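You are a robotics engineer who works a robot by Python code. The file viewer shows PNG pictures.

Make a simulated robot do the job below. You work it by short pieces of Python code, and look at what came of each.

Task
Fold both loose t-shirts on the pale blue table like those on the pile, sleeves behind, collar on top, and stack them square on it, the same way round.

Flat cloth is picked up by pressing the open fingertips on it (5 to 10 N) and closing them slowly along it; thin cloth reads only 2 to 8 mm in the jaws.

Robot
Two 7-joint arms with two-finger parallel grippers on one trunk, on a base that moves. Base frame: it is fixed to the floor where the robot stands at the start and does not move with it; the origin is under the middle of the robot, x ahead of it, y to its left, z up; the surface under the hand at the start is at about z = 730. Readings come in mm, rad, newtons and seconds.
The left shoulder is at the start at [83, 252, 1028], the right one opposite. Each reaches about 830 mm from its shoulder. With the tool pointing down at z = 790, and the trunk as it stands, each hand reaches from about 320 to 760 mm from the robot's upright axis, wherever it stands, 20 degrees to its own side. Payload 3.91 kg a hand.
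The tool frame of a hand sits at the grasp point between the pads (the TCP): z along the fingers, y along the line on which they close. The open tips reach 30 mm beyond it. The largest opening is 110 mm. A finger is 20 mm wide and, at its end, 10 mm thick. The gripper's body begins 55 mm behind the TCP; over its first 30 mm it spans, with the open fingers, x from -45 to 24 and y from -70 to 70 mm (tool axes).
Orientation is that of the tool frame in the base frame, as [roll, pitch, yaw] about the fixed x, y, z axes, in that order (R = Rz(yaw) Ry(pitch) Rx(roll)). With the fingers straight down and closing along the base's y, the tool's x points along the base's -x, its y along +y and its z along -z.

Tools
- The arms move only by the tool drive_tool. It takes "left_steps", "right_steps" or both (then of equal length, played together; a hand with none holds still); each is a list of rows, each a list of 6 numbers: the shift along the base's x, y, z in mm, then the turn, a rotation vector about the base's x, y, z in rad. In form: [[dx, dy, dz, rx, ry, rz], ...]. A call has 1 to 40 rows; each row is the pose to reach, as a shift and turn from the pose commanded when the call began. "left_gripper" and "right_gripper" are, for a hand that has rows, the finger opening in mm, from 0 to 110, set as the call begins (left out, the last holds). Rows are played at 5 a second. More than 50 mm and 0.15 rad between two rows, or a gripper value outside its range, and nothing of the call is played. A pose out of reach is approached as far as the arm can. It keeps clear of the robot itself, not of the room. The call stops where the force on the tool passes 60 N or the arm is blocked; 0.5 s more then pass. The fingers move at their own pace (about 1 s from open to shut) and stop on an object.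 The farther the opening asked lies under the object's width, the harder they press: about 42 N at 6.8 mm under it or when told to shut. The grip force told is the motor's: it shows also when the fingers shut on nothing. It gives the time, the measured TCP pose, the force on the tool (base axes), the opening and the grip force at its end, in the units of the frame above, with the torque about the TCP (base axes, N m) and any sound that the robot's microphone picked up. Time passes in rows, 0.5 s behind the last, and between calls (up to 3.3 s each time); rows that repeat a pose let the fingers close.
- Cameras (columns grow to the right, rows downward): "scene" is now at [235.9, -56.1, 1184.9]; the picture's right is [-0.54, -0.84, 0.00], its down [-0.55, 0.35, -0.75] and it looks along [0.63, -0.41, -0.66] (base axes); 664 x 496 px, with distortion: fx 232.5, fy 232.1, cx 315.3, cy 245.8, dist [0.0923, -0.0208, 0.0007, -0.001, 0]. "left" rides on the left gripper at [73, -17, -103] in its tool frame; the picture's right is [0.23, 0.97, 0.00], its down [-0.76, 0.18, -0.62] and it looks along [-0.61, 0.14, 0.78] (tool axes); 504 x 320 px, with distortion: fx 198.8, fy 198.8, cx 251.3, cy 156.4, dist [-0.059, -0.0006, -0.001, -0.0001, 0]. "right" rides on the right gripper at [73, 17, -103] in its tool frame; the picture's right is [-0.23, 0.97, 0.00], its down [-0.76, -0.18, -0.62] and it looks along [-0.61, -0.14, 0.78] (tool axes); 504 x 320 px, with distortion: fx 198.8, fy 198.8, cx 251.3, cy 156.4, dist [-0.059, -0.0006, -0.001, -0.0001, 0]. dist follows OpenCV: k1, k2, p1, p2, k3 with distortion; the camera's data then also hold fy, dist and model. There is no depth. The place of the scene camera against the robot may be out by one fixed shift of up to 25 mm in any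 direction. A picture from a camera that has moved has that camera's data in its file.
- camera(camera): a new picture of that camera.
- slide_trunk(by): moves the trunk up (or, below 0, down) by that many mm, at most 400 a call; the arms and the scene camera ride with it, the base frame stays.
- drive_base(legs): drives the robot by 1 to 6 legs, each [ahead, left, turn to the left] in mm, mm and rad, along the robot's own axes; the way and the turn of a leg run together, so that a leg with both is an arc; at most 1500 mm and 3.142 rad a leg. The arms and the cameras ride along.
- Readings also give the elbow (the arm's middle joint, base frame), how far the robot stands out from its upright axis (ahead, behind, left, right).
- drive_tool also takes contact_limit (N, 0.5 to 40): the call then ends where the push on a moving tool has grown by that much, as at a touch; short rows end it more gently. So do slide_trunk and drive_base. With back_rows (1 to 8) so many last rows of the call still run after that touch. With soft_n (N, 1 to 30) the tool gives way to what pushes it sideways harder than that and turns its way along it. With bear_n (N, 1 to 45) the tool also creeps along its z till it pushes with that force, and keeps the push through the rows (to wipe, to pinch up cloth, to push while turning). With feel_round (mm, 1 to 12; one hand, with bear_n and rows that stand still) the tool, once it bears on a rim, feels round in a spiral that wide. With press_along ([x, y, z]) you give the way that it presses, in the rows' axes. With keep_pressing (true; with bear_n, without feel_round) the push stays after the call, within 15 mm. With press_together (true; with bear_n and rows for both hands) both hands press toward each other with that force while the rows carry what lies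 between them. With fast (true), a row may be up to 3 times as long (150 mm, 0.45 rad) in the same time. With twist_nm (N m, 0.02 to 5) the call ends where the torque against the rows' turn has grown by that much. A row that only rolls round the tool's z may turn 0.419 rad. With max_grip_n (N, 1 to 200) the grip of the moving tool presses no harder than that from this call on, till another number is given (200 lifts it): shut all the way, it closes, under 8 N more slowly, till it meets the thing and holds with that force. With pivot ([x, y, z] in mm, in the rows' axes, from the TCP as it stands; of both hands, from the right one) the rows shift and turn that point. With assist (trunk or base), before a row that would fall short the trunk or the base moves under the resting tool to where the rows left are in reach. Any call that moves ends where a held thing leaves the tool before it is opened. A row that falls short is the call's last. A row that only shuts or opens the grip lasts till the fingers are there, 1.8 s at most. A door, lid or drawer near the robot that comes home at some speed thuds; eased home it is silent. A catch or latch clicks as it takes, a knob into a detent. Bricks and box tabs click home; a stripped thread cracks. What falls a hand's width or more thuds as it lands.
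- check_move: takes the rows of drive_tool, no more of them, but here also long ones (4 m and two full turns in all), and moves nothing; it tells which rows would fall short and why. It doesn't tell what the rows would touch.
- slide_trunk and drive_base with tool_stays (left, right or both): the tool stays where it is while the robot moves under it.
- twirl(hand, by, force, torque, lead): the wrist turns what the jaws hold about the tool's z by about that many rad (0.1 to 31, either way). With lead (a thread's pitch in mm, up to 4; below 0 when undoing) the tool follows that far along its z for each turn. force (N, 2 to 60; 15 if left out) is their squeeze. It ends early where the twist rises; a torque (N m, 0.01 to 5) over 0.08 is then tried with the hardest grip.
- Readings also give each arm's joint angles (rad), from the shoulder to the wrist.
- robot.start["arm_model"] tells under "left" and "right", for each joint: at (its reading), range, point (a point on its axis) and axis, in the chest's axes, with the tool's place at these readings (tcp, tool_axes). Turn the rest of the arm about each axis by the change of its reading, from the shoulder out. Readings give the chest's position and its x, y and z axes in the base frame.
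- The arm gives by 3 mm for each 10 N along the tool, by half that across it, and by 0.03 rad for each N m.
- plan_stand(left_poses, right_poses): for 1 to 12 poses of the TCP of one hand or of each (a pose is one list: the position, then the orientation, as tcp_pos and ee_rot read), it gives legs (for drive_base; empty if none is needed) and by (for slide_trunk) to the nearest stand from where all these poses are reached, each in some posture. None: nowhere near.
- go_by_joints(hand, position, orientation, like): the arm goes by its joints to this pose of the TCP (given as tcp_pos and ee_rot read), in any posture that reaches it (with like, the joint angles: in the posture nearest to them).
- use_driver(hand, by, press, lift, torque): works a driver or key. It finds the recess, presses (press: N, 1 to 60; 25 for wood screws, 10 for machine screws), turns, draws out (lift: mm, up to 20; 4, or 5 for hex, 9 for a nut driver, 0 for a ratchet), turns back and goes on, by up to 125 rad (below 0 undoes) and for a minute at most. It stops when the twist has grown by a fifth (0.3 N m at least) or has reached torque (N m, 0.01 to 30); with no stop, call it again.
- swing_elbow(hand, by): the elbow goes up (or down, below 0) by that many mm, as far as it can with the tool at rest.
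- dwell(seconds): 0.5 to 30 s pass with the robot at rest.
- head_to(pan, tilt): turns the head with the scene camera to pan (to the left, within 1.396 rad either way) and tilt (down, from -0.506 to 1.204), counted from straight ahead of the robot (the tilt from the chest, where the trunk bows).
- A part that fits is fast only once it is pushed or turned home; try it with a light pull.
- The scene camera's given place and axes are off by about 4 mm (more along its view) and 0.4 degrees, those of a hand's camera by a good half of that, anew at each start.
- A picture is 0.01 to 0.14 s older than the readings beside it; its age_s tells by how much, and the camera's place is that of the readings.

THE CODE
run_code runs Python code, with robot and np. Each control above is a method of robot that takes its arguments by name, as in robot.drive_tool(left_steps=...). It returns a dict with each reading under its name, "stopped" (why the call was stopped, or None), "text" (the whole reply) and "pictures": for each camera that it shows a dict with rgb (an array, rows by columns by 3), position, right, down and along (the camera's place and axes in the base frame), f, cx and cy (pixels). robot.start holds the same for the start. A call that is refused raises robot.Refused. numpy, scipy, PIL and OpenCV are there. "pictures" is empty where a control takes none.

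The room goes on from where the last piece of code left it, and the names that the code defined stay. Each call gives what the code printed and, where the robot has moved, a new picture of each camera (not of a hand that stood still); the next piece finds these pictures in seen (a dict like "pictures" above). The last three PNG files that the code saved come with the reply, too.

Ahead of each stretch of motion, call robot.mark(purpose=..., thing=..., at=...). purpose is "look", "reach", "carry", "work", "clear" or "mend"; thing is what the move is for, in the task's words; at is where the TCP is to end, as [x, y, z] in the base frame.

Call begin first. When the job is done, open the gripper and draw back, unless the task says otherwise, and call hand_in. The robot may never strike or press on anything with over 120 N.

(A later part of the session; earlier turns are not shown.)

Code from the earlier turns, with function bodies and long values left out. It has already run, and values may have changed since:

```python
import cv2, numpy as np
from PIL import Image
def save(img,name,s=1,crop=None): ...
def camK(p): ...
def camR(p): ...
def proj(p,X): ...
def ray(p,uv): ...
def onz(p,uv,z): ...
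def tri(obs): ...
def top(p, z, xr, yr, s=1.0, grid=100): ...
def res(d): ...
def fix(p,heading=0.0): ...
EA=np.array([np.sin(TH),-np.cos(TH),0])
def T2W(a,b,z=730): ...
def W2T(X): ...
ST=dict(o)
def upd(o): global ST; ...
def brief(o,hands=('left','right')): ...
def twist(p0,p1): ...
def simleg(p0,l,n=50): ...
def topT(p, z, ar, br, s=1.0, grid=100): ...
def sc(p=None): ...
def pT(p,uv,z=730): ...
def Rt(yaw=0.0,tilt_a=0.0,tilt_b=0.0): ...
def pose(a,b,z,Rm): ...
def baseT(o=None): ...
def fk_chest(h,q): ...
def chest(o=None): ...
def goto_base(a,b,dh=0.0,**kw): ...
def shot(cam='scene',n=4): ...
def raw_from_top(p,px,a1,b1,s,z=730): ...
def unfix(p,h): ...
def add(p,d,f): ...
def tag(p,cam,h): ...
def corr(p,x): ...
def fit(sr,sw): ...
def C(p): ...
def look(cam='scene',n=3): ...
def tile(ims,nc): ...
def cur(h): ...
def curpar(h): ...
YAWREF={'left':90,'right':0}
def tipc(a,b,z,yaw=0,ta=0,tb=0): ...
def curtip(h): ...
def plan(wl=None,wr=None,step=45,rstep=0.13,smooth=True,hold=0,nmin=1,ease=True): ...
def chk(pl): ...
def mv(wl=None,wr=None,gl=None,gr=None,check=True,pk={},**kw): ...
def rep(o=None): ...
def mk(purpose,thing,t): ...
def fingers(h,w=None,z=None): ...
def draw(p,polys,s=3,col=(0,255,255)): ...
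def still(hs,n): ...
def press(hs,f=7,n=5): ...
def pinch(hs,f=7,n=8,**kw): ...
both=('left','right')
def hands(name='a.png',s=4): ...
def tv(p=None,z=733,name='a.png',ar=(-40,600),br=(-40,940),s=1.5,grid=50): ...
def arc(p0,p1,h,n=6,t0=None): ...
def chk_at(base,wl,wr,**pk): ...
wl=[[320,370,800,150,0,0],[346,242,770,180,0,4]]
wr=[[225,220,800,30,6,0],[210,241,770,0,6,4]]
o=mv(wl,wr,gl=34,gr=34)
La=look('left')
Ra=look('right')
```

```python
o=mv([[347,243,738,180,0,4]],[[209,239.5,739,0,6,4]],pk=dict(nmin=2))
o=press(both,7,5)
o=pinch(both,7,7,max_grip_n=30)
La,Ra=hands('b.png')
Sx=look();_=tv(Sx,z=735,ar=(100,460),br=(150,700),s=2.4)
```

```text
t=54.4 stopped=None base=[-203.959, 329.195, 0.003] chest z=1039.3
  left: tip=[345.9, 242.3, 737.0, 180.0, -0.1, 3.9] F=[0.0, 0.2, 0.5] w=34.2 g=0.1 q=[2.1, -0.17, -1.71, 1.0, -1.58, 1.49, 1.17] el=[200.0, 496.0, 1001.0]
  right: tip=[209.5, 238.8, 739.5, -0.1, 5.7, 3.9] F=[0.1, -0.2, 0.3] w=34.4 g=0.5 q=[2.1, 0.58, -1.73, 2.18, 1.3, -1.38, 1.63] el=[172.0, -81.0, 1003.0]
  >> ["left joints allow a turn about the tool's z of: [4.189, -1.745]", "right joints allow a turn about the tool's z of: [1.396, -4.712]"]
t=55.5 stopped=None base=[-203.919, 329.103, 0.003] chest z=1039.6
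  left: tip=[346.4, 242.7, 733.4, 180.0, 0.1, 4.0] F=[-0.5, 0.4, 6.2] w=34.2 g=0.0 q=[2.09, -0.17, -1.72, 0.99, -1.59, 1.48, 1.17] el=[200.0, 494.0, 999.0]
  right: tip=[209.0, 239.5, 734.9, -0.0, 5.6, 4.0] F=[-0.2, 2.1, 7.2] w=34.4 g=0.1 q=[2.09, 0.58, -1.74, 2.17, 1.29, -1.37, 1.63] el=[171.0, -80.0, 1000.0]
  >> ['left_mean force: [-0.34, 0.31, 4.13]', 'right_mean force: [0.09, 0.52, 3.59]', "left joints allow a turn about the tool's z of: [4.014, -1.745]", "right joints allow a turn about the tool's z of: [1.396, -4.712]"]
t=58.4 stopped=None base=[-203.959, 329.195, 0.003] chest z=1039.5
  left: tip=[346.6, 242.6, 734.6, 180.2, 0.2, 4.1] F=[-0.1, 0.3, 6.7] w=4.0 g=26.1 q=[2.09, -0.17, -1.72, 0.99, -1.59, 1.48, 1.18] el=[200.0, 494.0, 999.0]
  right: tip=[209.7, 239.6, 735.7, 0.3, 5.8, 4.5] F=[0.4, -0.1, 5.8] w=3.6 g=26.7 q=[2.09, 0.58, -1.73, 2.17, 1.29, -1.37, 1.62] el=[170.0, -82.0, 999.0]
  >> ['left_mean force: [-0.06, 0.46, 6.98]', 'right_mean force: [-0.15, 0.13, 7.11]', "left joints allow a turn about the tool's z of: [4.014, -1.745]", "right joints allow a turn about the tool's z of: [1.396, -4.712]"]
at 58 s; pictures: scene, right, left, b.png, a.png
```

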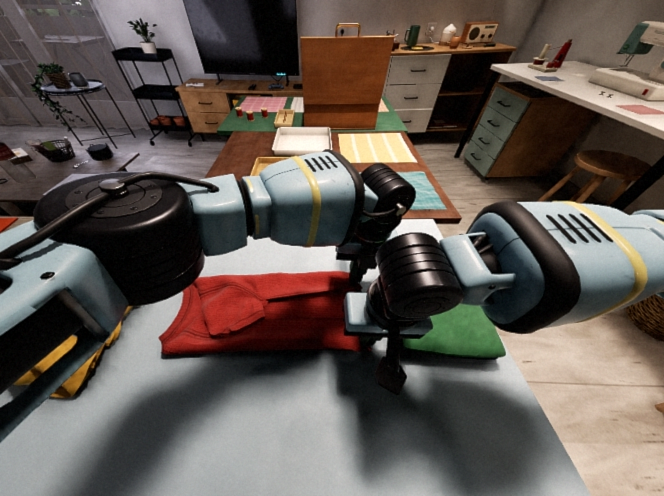

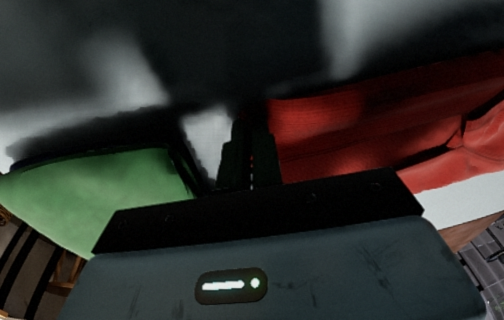

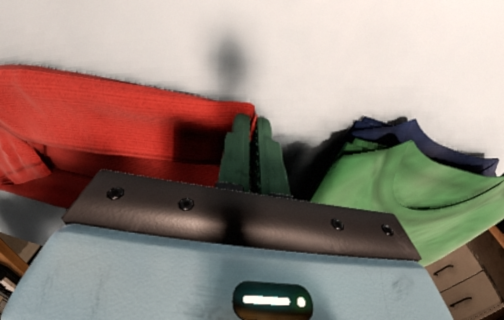

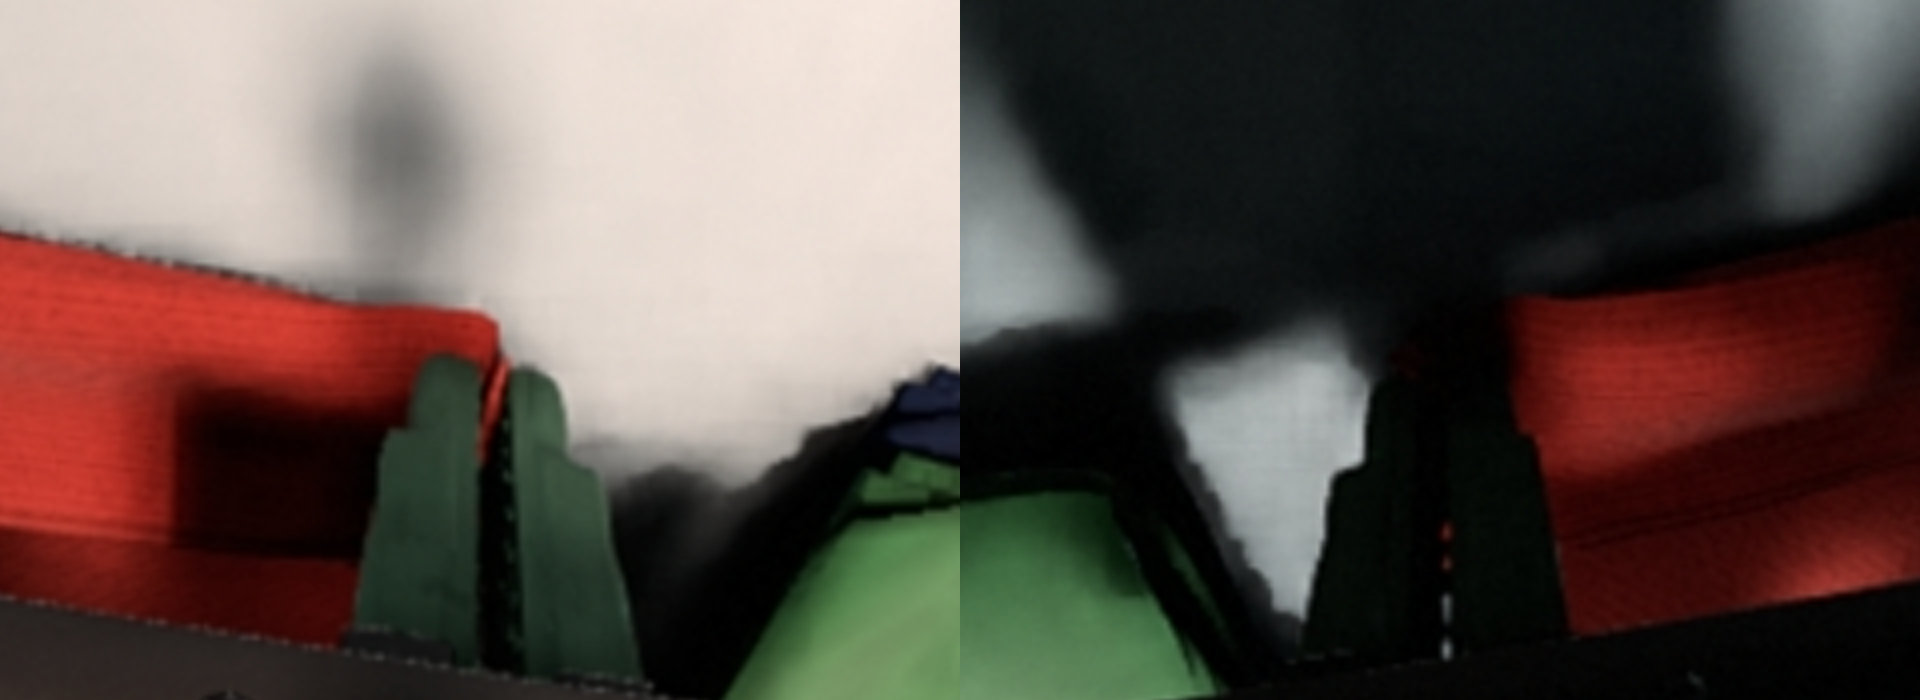

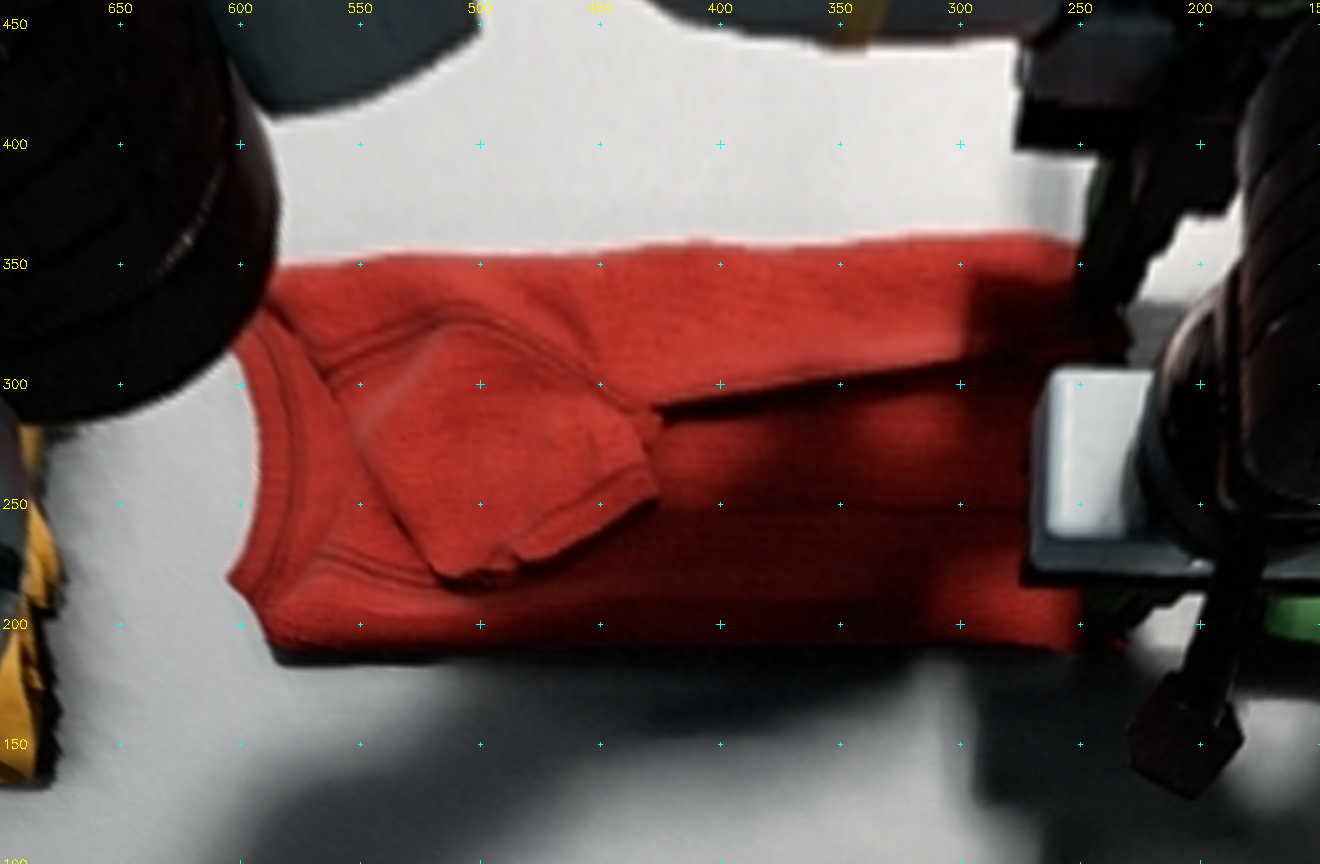

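```python
mk('work','red t-shirt, fold the hem up to the shoulders',[338,558,755,180,0,-22])
o=mv([[346,258,778,180,0,2],[345,285,820,180,0,0],[344,317,852,180,0,0]],[[209,256,778,0,6,2],[208,284,820,0,6,0],[207,317,852,0,6,0]],pk=dict(step=30))
if o and not o['stopped']:
    t0=ST['time'];o=goto_base(-207,495); rep(o); print(o['time']-t0)
```

```text
t=59.9 stopped=None base=[-203.959, 329.195, 0.003] chest z=1040.7
  left: tip=[343.7, 317.4, 848.3, 180.1, -0.2, -0.0] F=[-0.1, 0.1, -0.2] w=4.0 g=25.5 q=[2.26, 0.14, -1.58, 1.35, -1.48, 1.59, 1.22] el=[210.0, 595.0, 1059.0]
  right: tip=[207.3, 316.9, 849.4, 0.0, 6.0, -0.3] F=[0.2, 0.2, -0.8] w=3.6 g=26.3 q=[2.28, 0.29, -1.56, 2.02, 1.58, -1.59, 1.73] el=[203.0, 10.0, 1067.0]
  >> ["left joints allow a turn about the tool's z of: [4.189, -1.745]", "right joints allow a turn about the tool's z of: [1.222, -4.712]"]
t=61.9 stopped=None base=[-207.155, 499.066, -0.006] chest z=1040.9
  left: tip=[340.3, 483.1, 848.7, 179.9, -0.1, 0.0] F=[0.2, 0.3, -0.3] w=4.0 g=25.7 q=[2.26, 0.14, -1.58, 1.35, -1.48, 1.59, 1.22] el=[209.0, 760.0, 1059.0]
  right: tip=[203.7, 482.5, 849.2, -0.2, 6.0, -0.4] F=[0.6, -0.2, -0.9] w=3.6 g=26.4 q=[2.28, 0.29, -1.56, 2.02, 1.58, -1.59, 1.73] el=[198.0, 174.0, 1066.0]
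2.0
at 62 s; pictures: scene, right, left
```

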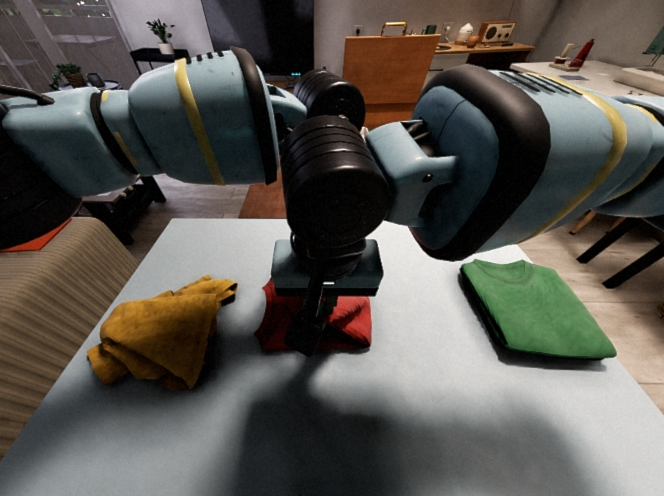

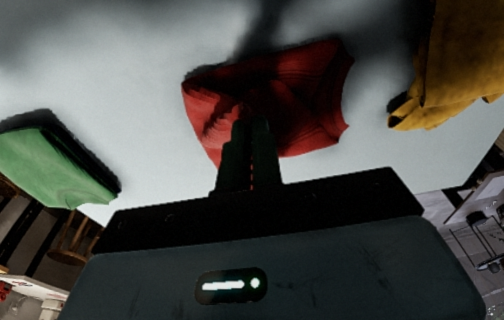

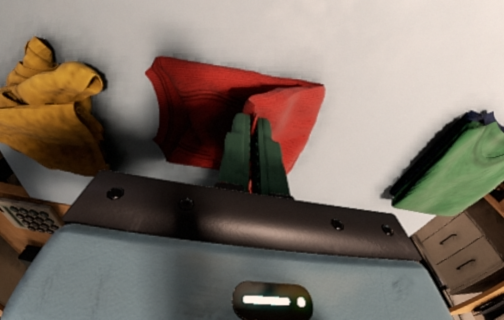

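```python
o=mv([[339,515,820,180,0,-8],[338,543,782,180,0,-16],[338,556,754,180,0,-22]],[[203,515,820,0,6,-8],[202,543,782,0,6,-16],[202,556,754,0,6,-22]],pk=dict(step=28))
La=look('left');Ra=look('right');Sx=look()
def gam(im,g=0.6): return (255*(im/255.)**g).astype(np.uint8)
Image.fromarray(gam(np.hstack([tv(La,z=738,name=None,ar=(140,420),br=(350,680),s=2.4),tv(Ra,z=738,name=None,ar=(140,420),br=(350,680),s=2.4)]))).save('a.png')
Image.fromarray(gam(tv(Sx,z=738,name=None,ar=(140,420),br=(350,680),s=3))).save('b.png')
```

```text
t=63.8 stopped=None base=[-207.155, 499.066, -0.006] chest z=1042.9
  left: tip=[338.4, 554.6, 753.5, 179.9, 0.1, -22.1] F=[-0.1, 1.0, 0.1] w=4.0 g=25.3 q=[1.97, 0.56, -1.52, 1.64, -1.55, 1.19, 1.04] el=[169.0, 896.0, 975.0]
  right: tip=[202.0, 555.0, 753.5, 0.2, 6.0, -22.1] F=[0.6, -0.9, -0.3] w=3.6 g=25.1 q=[2.17, -0.21, -1.81, 1.52, 1.54, -1.73, 1.72] el=[194.0, 338.0, 1027.0]
  >> ["left joints allow a turn about the tool's z of: [4.014, -1.92]", "right joints allow a turn about the tool's z of: [1.222, -4.712]"]
at 65 s; pictures: scene, right, left, a.png, b.png
```

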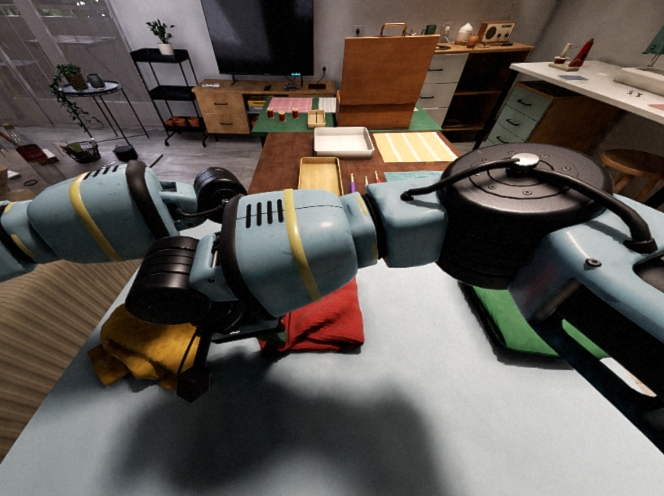

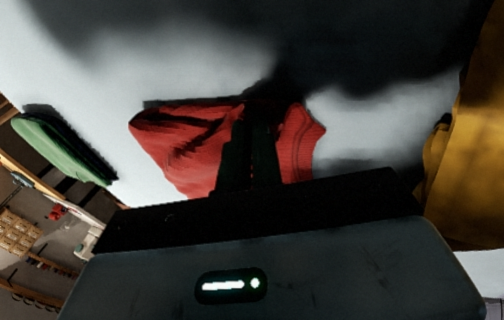

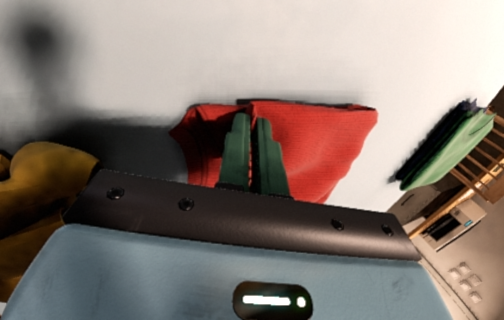

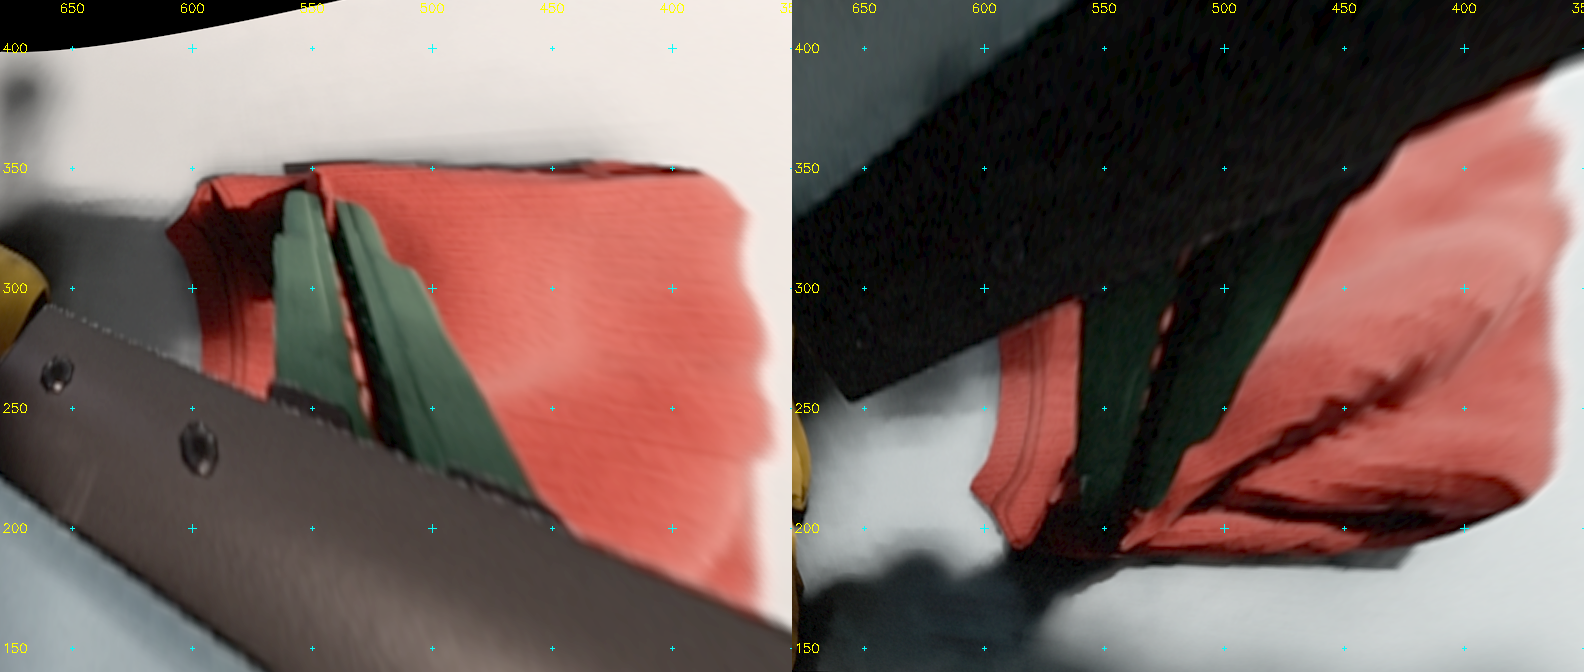

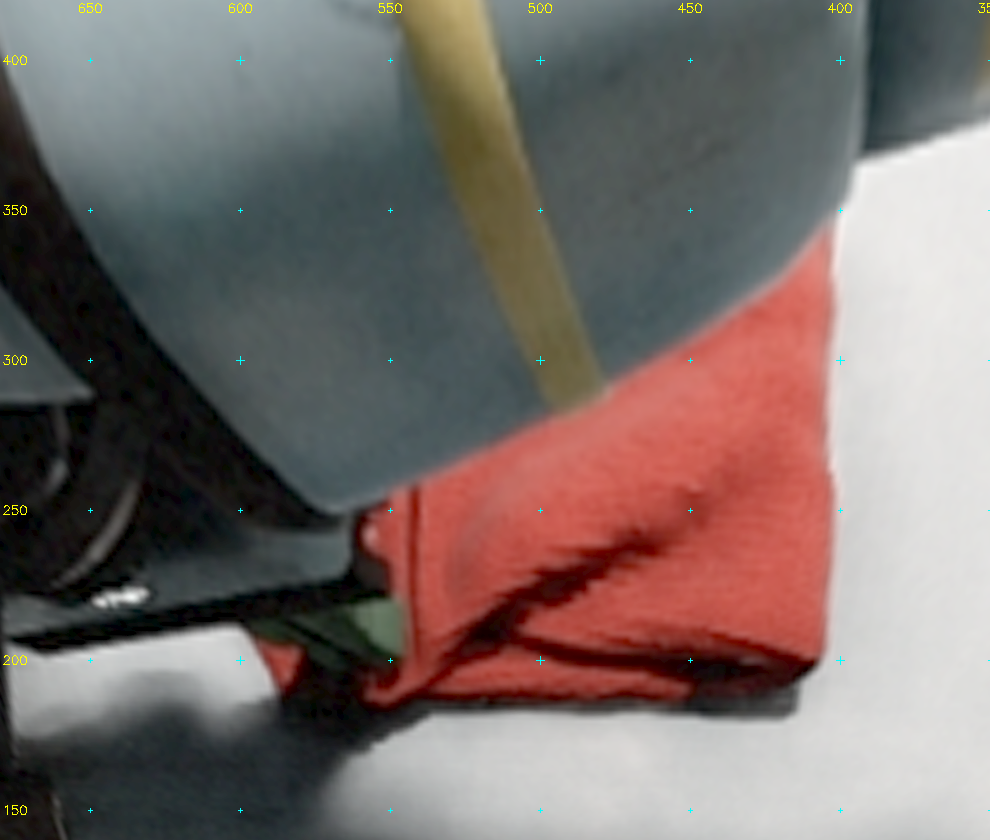

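```python
mk('clear','red t-shirt, hem',[338,595,800,180,0,0])
o=upd(robot.drive_tool(left_steps=[[0,0,1,0,0,0]]*2,right_steps=[[0,0,1,0,0,0]]*2,left_gripper=20,right_gripper=20))
o=mv([[338,566,751,180,0,-18],[338,600,748,180,0,-8],[338,606,770,180,0,-2],[338,595,800,180,0,0]],[[202,566,751,0,6,-18],[202,600,748,0,6,-8],[202,606,770,0,6,-2],[202,595,800,0,6,0]],pk=dict(step=22))
La=look('left');Ra=look('right');Sx=look()
Image.fromarray(gam(np.hstack([tv(La,z=740,name=None,ar=(140,420),br=(350,680),s=2.4),tv(Ra,z=740,name=None,ar=(140,420),br=(350,680),s=2.4)]))).save('a.png')
Image.fromarray(gam(tv(Sx,z=740,name=None,ar=(140,420),br=(350,680),s=3))).save('b.png')
```

```text
t=67.3 stopped=None base=[-207.115, 498.974, -0.006] chest z=1041.0
  left: tip=[338.6, 595.3, 800.2, 180.3, 0.0, -0.0] F=[0.2, 0.1, 0.2] w=19.8 g=0.0 q=[2.18, 0.46, -1.62, 1.61, -1.56, 1.53, 1.17] el=[189.0, 865.0, 1032.0]
  right: tip=[201.9, 595.2, 800.2, -0.3, 5.9, -0.1] F=[0.7, -0.2, -0.6] w=19.6 g=0.1 q=[2.2, -0.05, -1.63, 1.7, 1.5, -1.52, 1.76] el=[205.0, 288.0, 1039.0]
  >> ["left joints allow a turn about the tool's z of: [4.014, -1.745]", "right joints allow a turn about the tool's z of: [1.222, -4.712]"]
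at 67 s; pictures: scene, right, left, a.png, b.png
```

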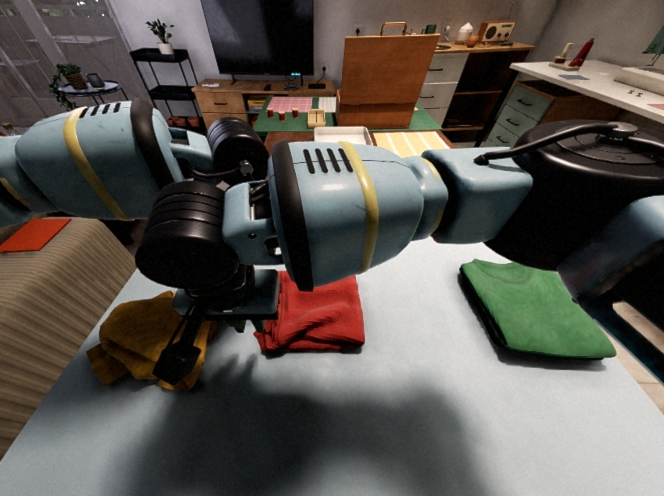

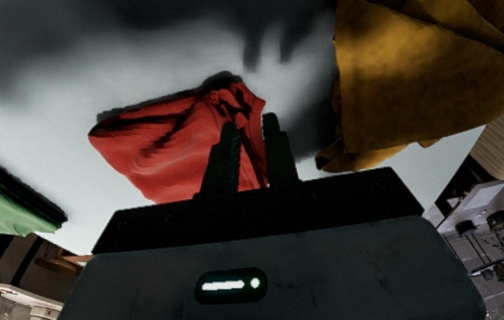

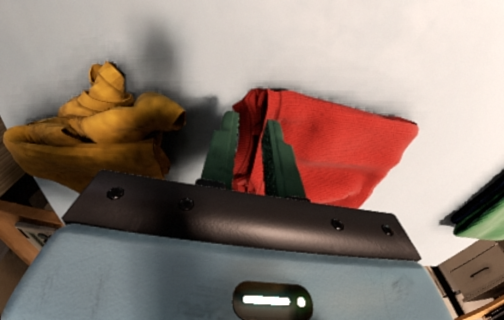

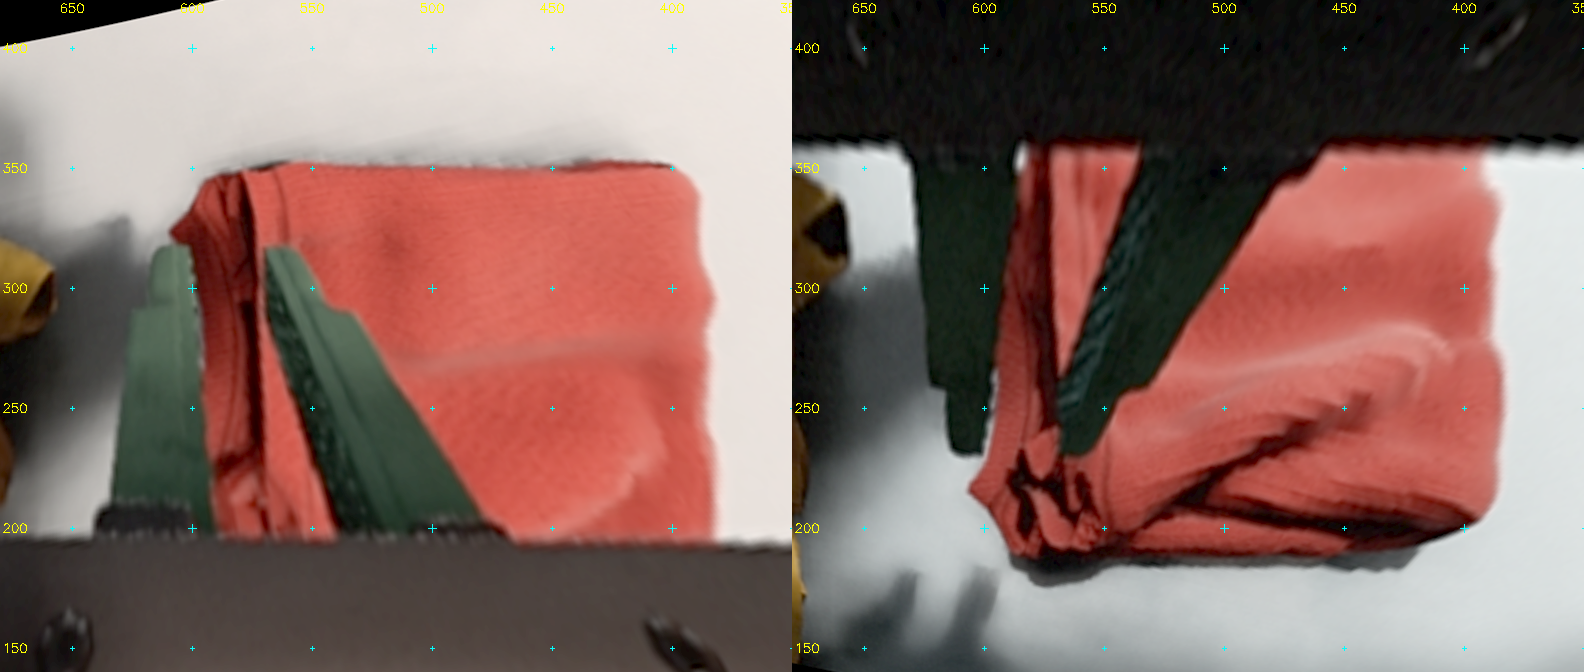

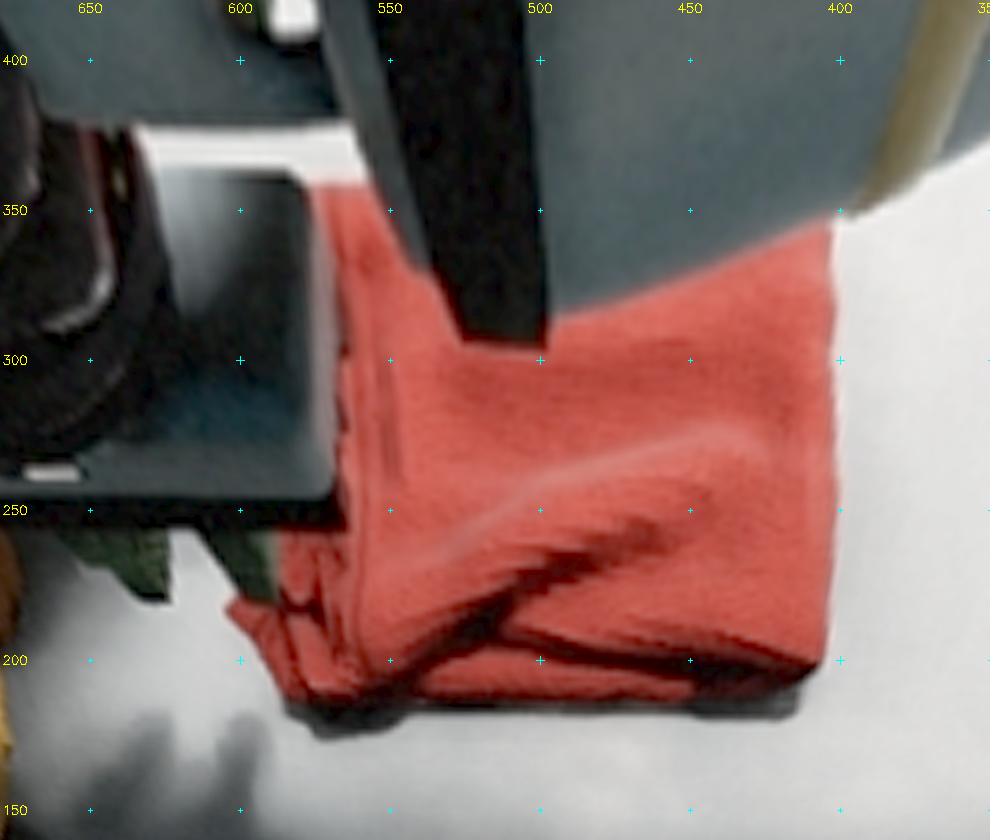

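```python
save(gam(Ra['rgb']),'a.png',6,(70,50,300,210))
def pair(ca,cb,z,ang,d=140,ta=0,tb=0,dz=0):
    """both hands about a centre; ang=0: left far/right near; ang=90: left on the left"""
    u=np.array([np.cos(np.radians(ang)),np.sin(np.radians(ang))])*d/2
    return [ca+u[0],cb+u[1],z+dz,180+ang,ta,tb],[ca-u[0],cb-u[1],z,ang,ta,tb]
def W2(*ps): return [p[0] for p in ps],[p[1] for p in ps]
wl,wr=W2(pair(269,575,770,0,tb=-4),pair(269,575,737,0,tb=-4),pair(269,530,830,0),pair(269,480,935,0),pair(240,490,945,45),pair(215,499,945,88))
pl=plan(wl,wr);print(len(pl['left_steps']),chk(pl))
for aa in (-230,-250,-270):
    bb=499
    wl,wr=W2(pair(269,480,935,0),pair(240+(-207-aa),490,945,45),pair(185-207-aa,499,945,88),pair(250-207-aa,499,880,88,ta=-8),pair(320-207-aa,499,790,88,ta=-22),pair(370-207-aa,499,790,88,ta=-8))
    pl=plan(wl,wr);print(aa,len(pl['left_steps']),chk(pl)[:300])
```

```text
25 every row is in reach
-230 30 every row is in reach
-250 30 every row is in reach
-270 30 every row is in reach
at 67 s; pictures: scene, a.png
```

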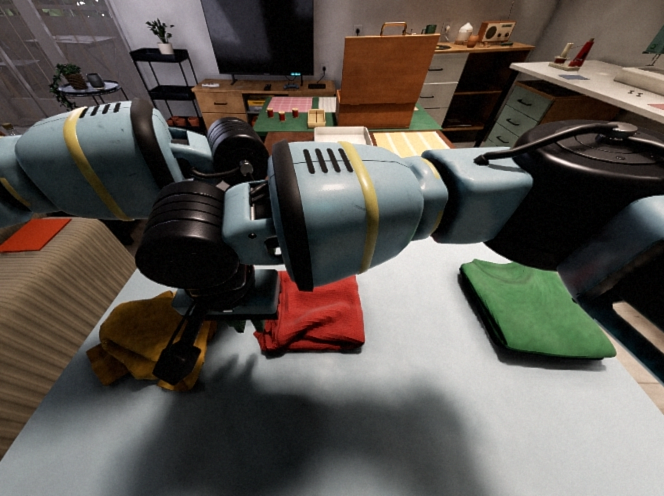

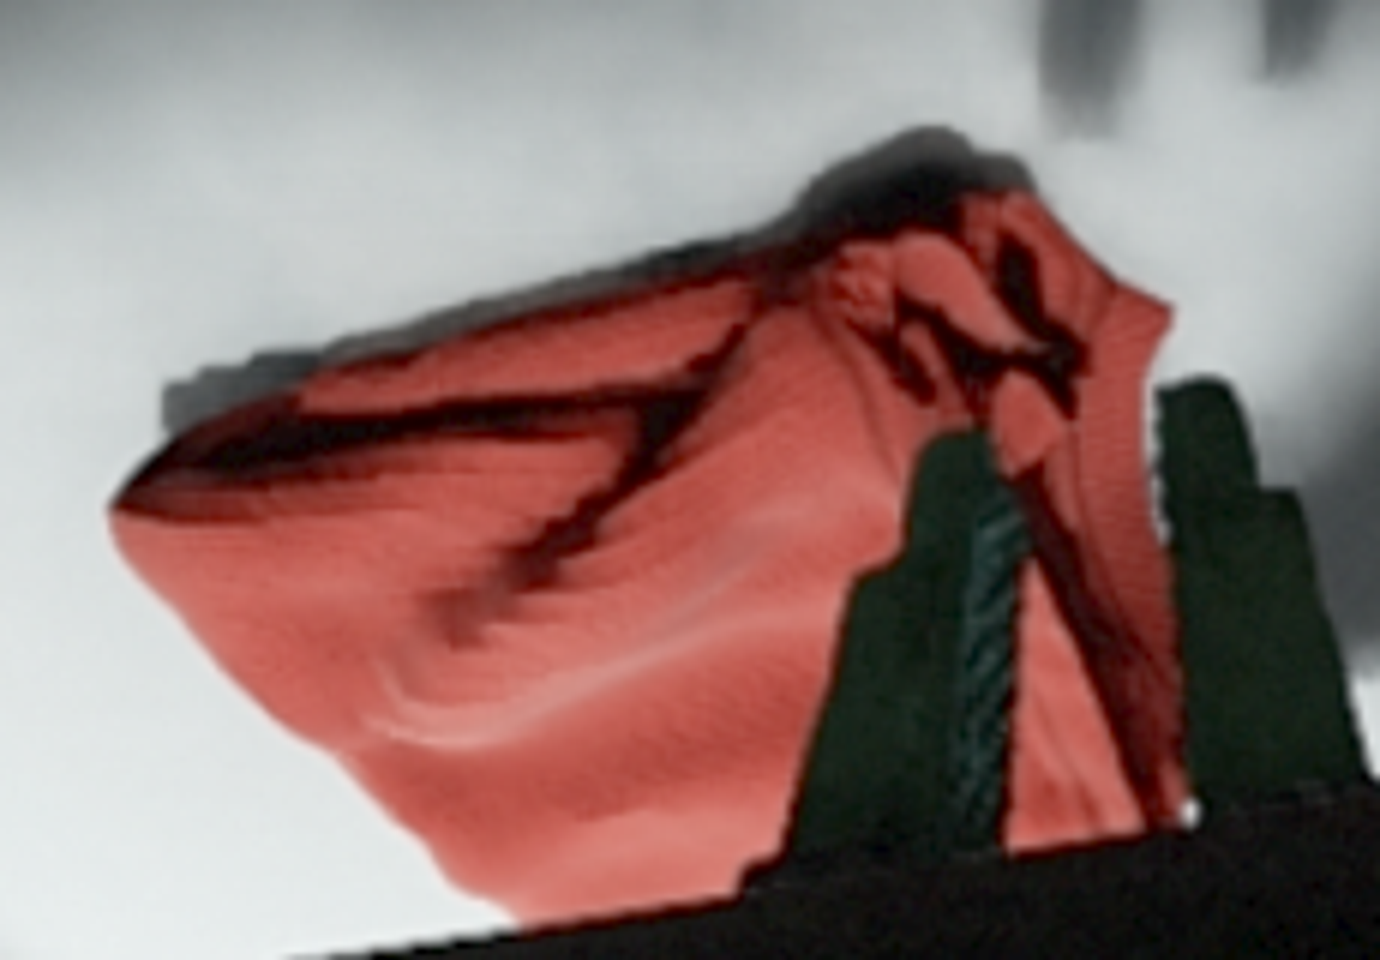

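```python
mk('reach','folded red t-shirt, both corners of the collar end',[338,579,737,180,0,-4])
o=mv([[338,581,770,180,0,-4],[338,579,739,180,0,-4]],[[200,573,770,0,2,-4],[200,571,740,0,2,-4]],gl=52,gr=54,pk=dict(step=22))
if o:
    o=press(both,8,6)
    La=look('left',1);Ra=look('right',1)
    Image.fromarray(gam(np.hstack([draw(La,[],4)[100:800,520:1480],draw(Ra,[],4)[100:800,520:1480]]))).save('a.png')
```

```text
t=68.5 stopped=None base=[-207.155, 499.066, -0.006] chest z=1041.1
  left: tip=[337.7, 577.9, 739.4, 179.9, -0.1, -4.0] F=[-0.2, 0.3, 1.8] w=52.0 g=0.0 q=[2.06, 0.44, -1.64, 1.58, -1.64, 1.4, 1.15] el=[188.0, 861.0, 995.0]
  right: tip=[200.2, 570.7, 739.9, 0.4, 2.3, -3.9] F=[0.1, -0.2, 0.9] w=53.6 g=0.6 q=[2.1, -0.03, -1.72, 1.68, 1.46, -1.51, 1.71] el=[205.0, 281.0, 1003.0]
  >> ["left joints allow a turn about the tool's z of: [4.014, -1.745]", "right joints allow a turn about the tool's z of: [1.222, -4.712]"]
t=70.1 stopped=None base=[-207.155, 499.066, -0.006] chest z=1040.8
  left: tip=[337.5, 578.1, 736.9, 179.9, 0.1, -4.4] F=[0.0, -0.1, 7.5] w=52.0 g=0.1 q=[2.06, 0.45, -1.64, 1.59, -1.64, 1.39, 1.15] el=[188.0, 862.0, 993.0]
  right: tip=[200.3, 570.8, 736.4, 0.4, 2.6, -4.1] F=[0.0, 0.0, 8.2] w=53.6 g=0.3 q=[2.09, -0.04, -1.72, 1.67, 1.45, -1.51, 1.71] el=[204.0, 282.0, 1001.0]
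  >> ['left_mean force: [0.25, -0.31, 5.47]', 'right_mean force: [0.03, -0.06, 5.23]', "left joints allow a turn about the tool's z of: [4.014, -1.745]", "right joints allow a turn about the tool's z of: [1.396, -4.712]"]
at 70 s; pictures: scene, right, left, a.png
```

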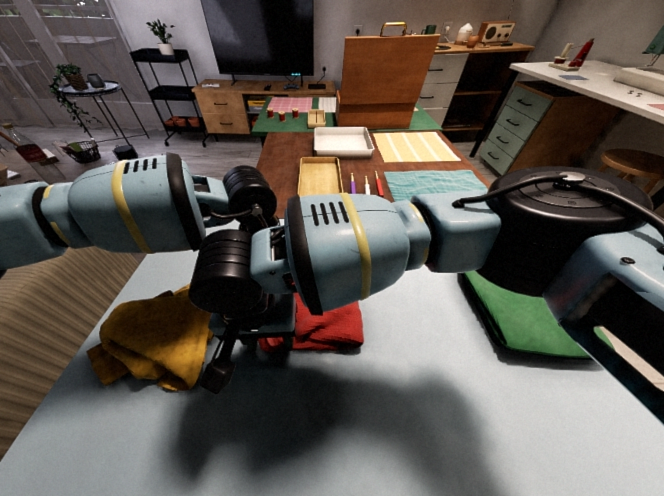

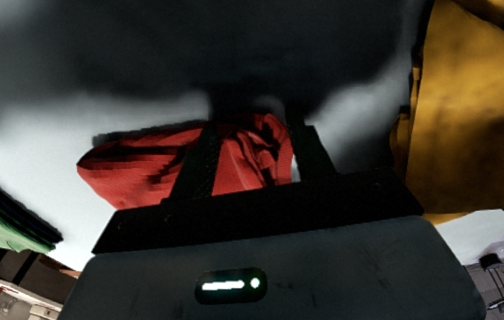

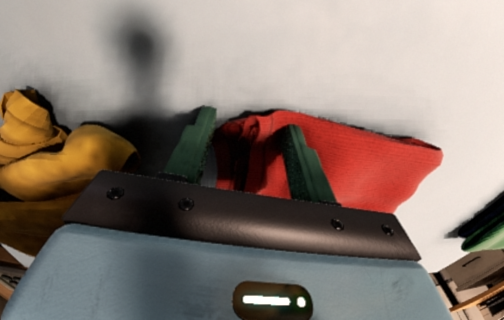

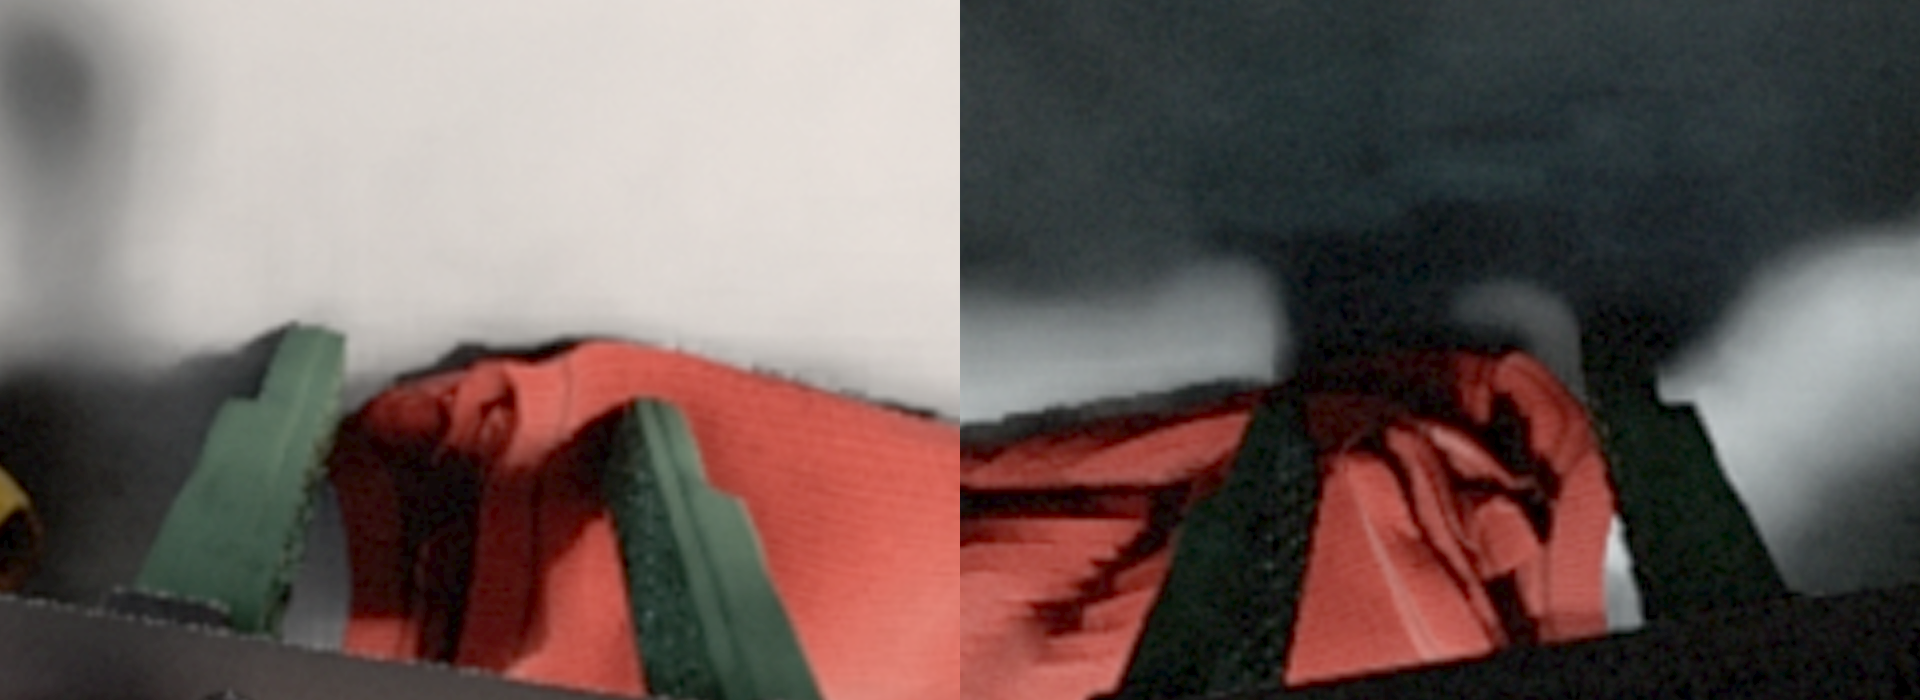

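```python
rv=(-EA*np.radians(3.5)).tolist()
o=upd(robot.drive_tool(left_steps=[[0,0,0,*rv]]*3,right_steps=[[0,0,0,0,0,0]]*3,bear_n=8)); rep(o)
o=pinch(both,8,7,max_grip_n=35)
La=look('left',2);Ra=look('right',2)
Image.fromarray(gam(np.hstack([draw(La,[],4)[100:800,520:1480],draw(Ra,[],4)[100:800,520:1480]]))).save('a.png')
```

```text
t=74.2 stopped=None base=[-207.155, 499.066, -0.006] chest z=1040.8
  left: tip=[337.2, 576.5, 736.0, 180.0, 0.3, -7.5] F=[0.6, -1.1, 7.7] w=52.0 g=0.1 q=[2.04, 0.48, -1.62, 1.61, -1.64, 1.35, 1.14] el=[183.0, 871.0, 989.0]
  right: tip=[200.3, 570.7, 736.4, 0.4, 2.6, -4.2] F=[0.0, 0.0, 8.0] w=53.6 g=0.5 q=[2.09, -0.04, -1.72, 1.67, 1.45, -1.51, 1.71] el=[204.0, 282.0, 1001.0]
  >> ['left_mean force: [0.68, -0.94, 7.68]', 'right_mean force: [-0.39, 0.16, 7.9]', "left joints allow a turn about the tool's z of: [4.014, -1.92]", "right joints allow a turn about the tool's z of: [1.396, -4.712]"]
t=77.3 stopped=None base=[-207.155, 499.066, -0.006] chest z=1040.8
  left: tip=[336.8, 575.3, 739.0, 180.0, -0.3, -7.5] F=[-1.5, 2.1, 8.3] w=6.4 g=35.6 q=[2.04, 0.47, -1.61, 1.6, -1.62, 1.36, 1.13] el=[184.0, 869.0, 989.0]
  right: tip=[200.0, 570.6, 738.6, 0.1, 2.5, -4.1] F=[-0.5, -0.2, 8.1] w=6.8 g=35.9 q=[2.1, -0.03, -1.72, 1.67, 1.45, -1.51, 1.71] el=[204.0, 281.0, 1002.0]
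  >> ['left_mean force: [-1.16, 2.15, 8.67]', 'right_mean force: [-0.62, -0.14, 8.41]', "left joints allow a turn about the tool's z of: [4.014, -1.92]", "right joints allow a turn about the tool's z of: [1.396, -4.712]"]
at 77 s; pictures: scene, right, left, a.png
```

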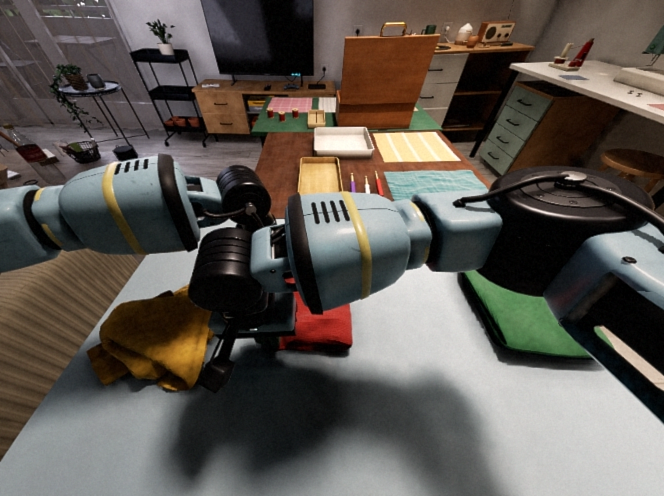

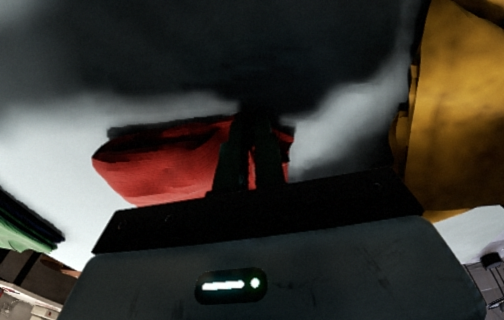

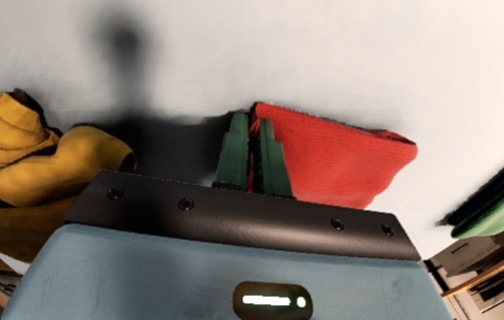

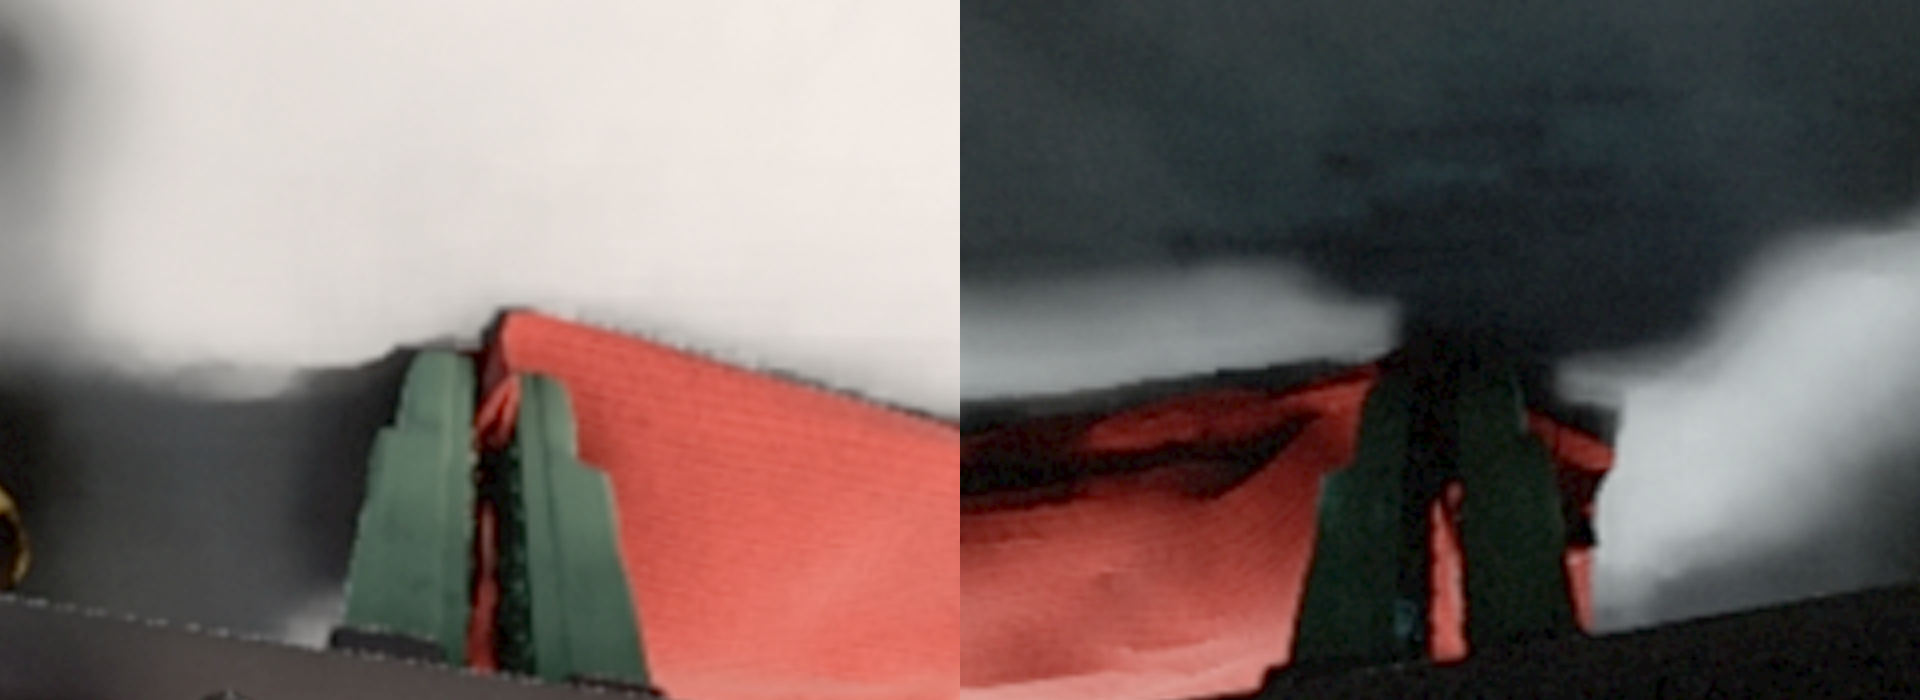

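```python
mk('carry','folded red t-shirt onto the pile',[320,168,790,268,-22,0])
o=mv([[337,568,780,180,0,-4],[337,535,835,180,0,0]],[[200,563,780,0,2,-2],[199,533,835,0,2,0]],pk=dict(step=30))
La=look('left',2);Ra=look('right',2)
Image.fromarray(gam(np.hstack([draw(La,[],4)[100:800,520:1480],draw(Ra,[],4)[100:800,520:1480]]))).save('a.png')
save(gam(look()['rgb']),'b.png',5,(200,240,420,400))
```

```text
t=78.7 stopped=None base=[-207.064, 499.106, -0.006] chest z=1040.4
  left: tip=[338.0, 537.1, 830.8, 180.1, 0.2, -0.1] F=[0.1, 0.7, 0.0] w=6.2 g=35.4 q=[2.21, 0.3, -1.57, 1.51, -1.53, 1.59, 1.22] el=[203.0, 815.0, 1044.0]
  right: tip=[199.5, 533.3, 831.9, 0.0, 1.6, 0.2] F=[0.0, -0.7, -0.4] w=6.8 g=36.6 q=[2.22, 0.14, -1.55, 1.86, 1.6, -1.58, 1.71] el=[207.0, 224.0, 1047.0]
  >> ["left joints allow a turn about the tool's z of: [4.189, -1.745]", "right joints allow a turn about the tool's z of: [1.222, -4.712]"]
at 79 s; pictures: scene, right, left, a.png, b.png
```

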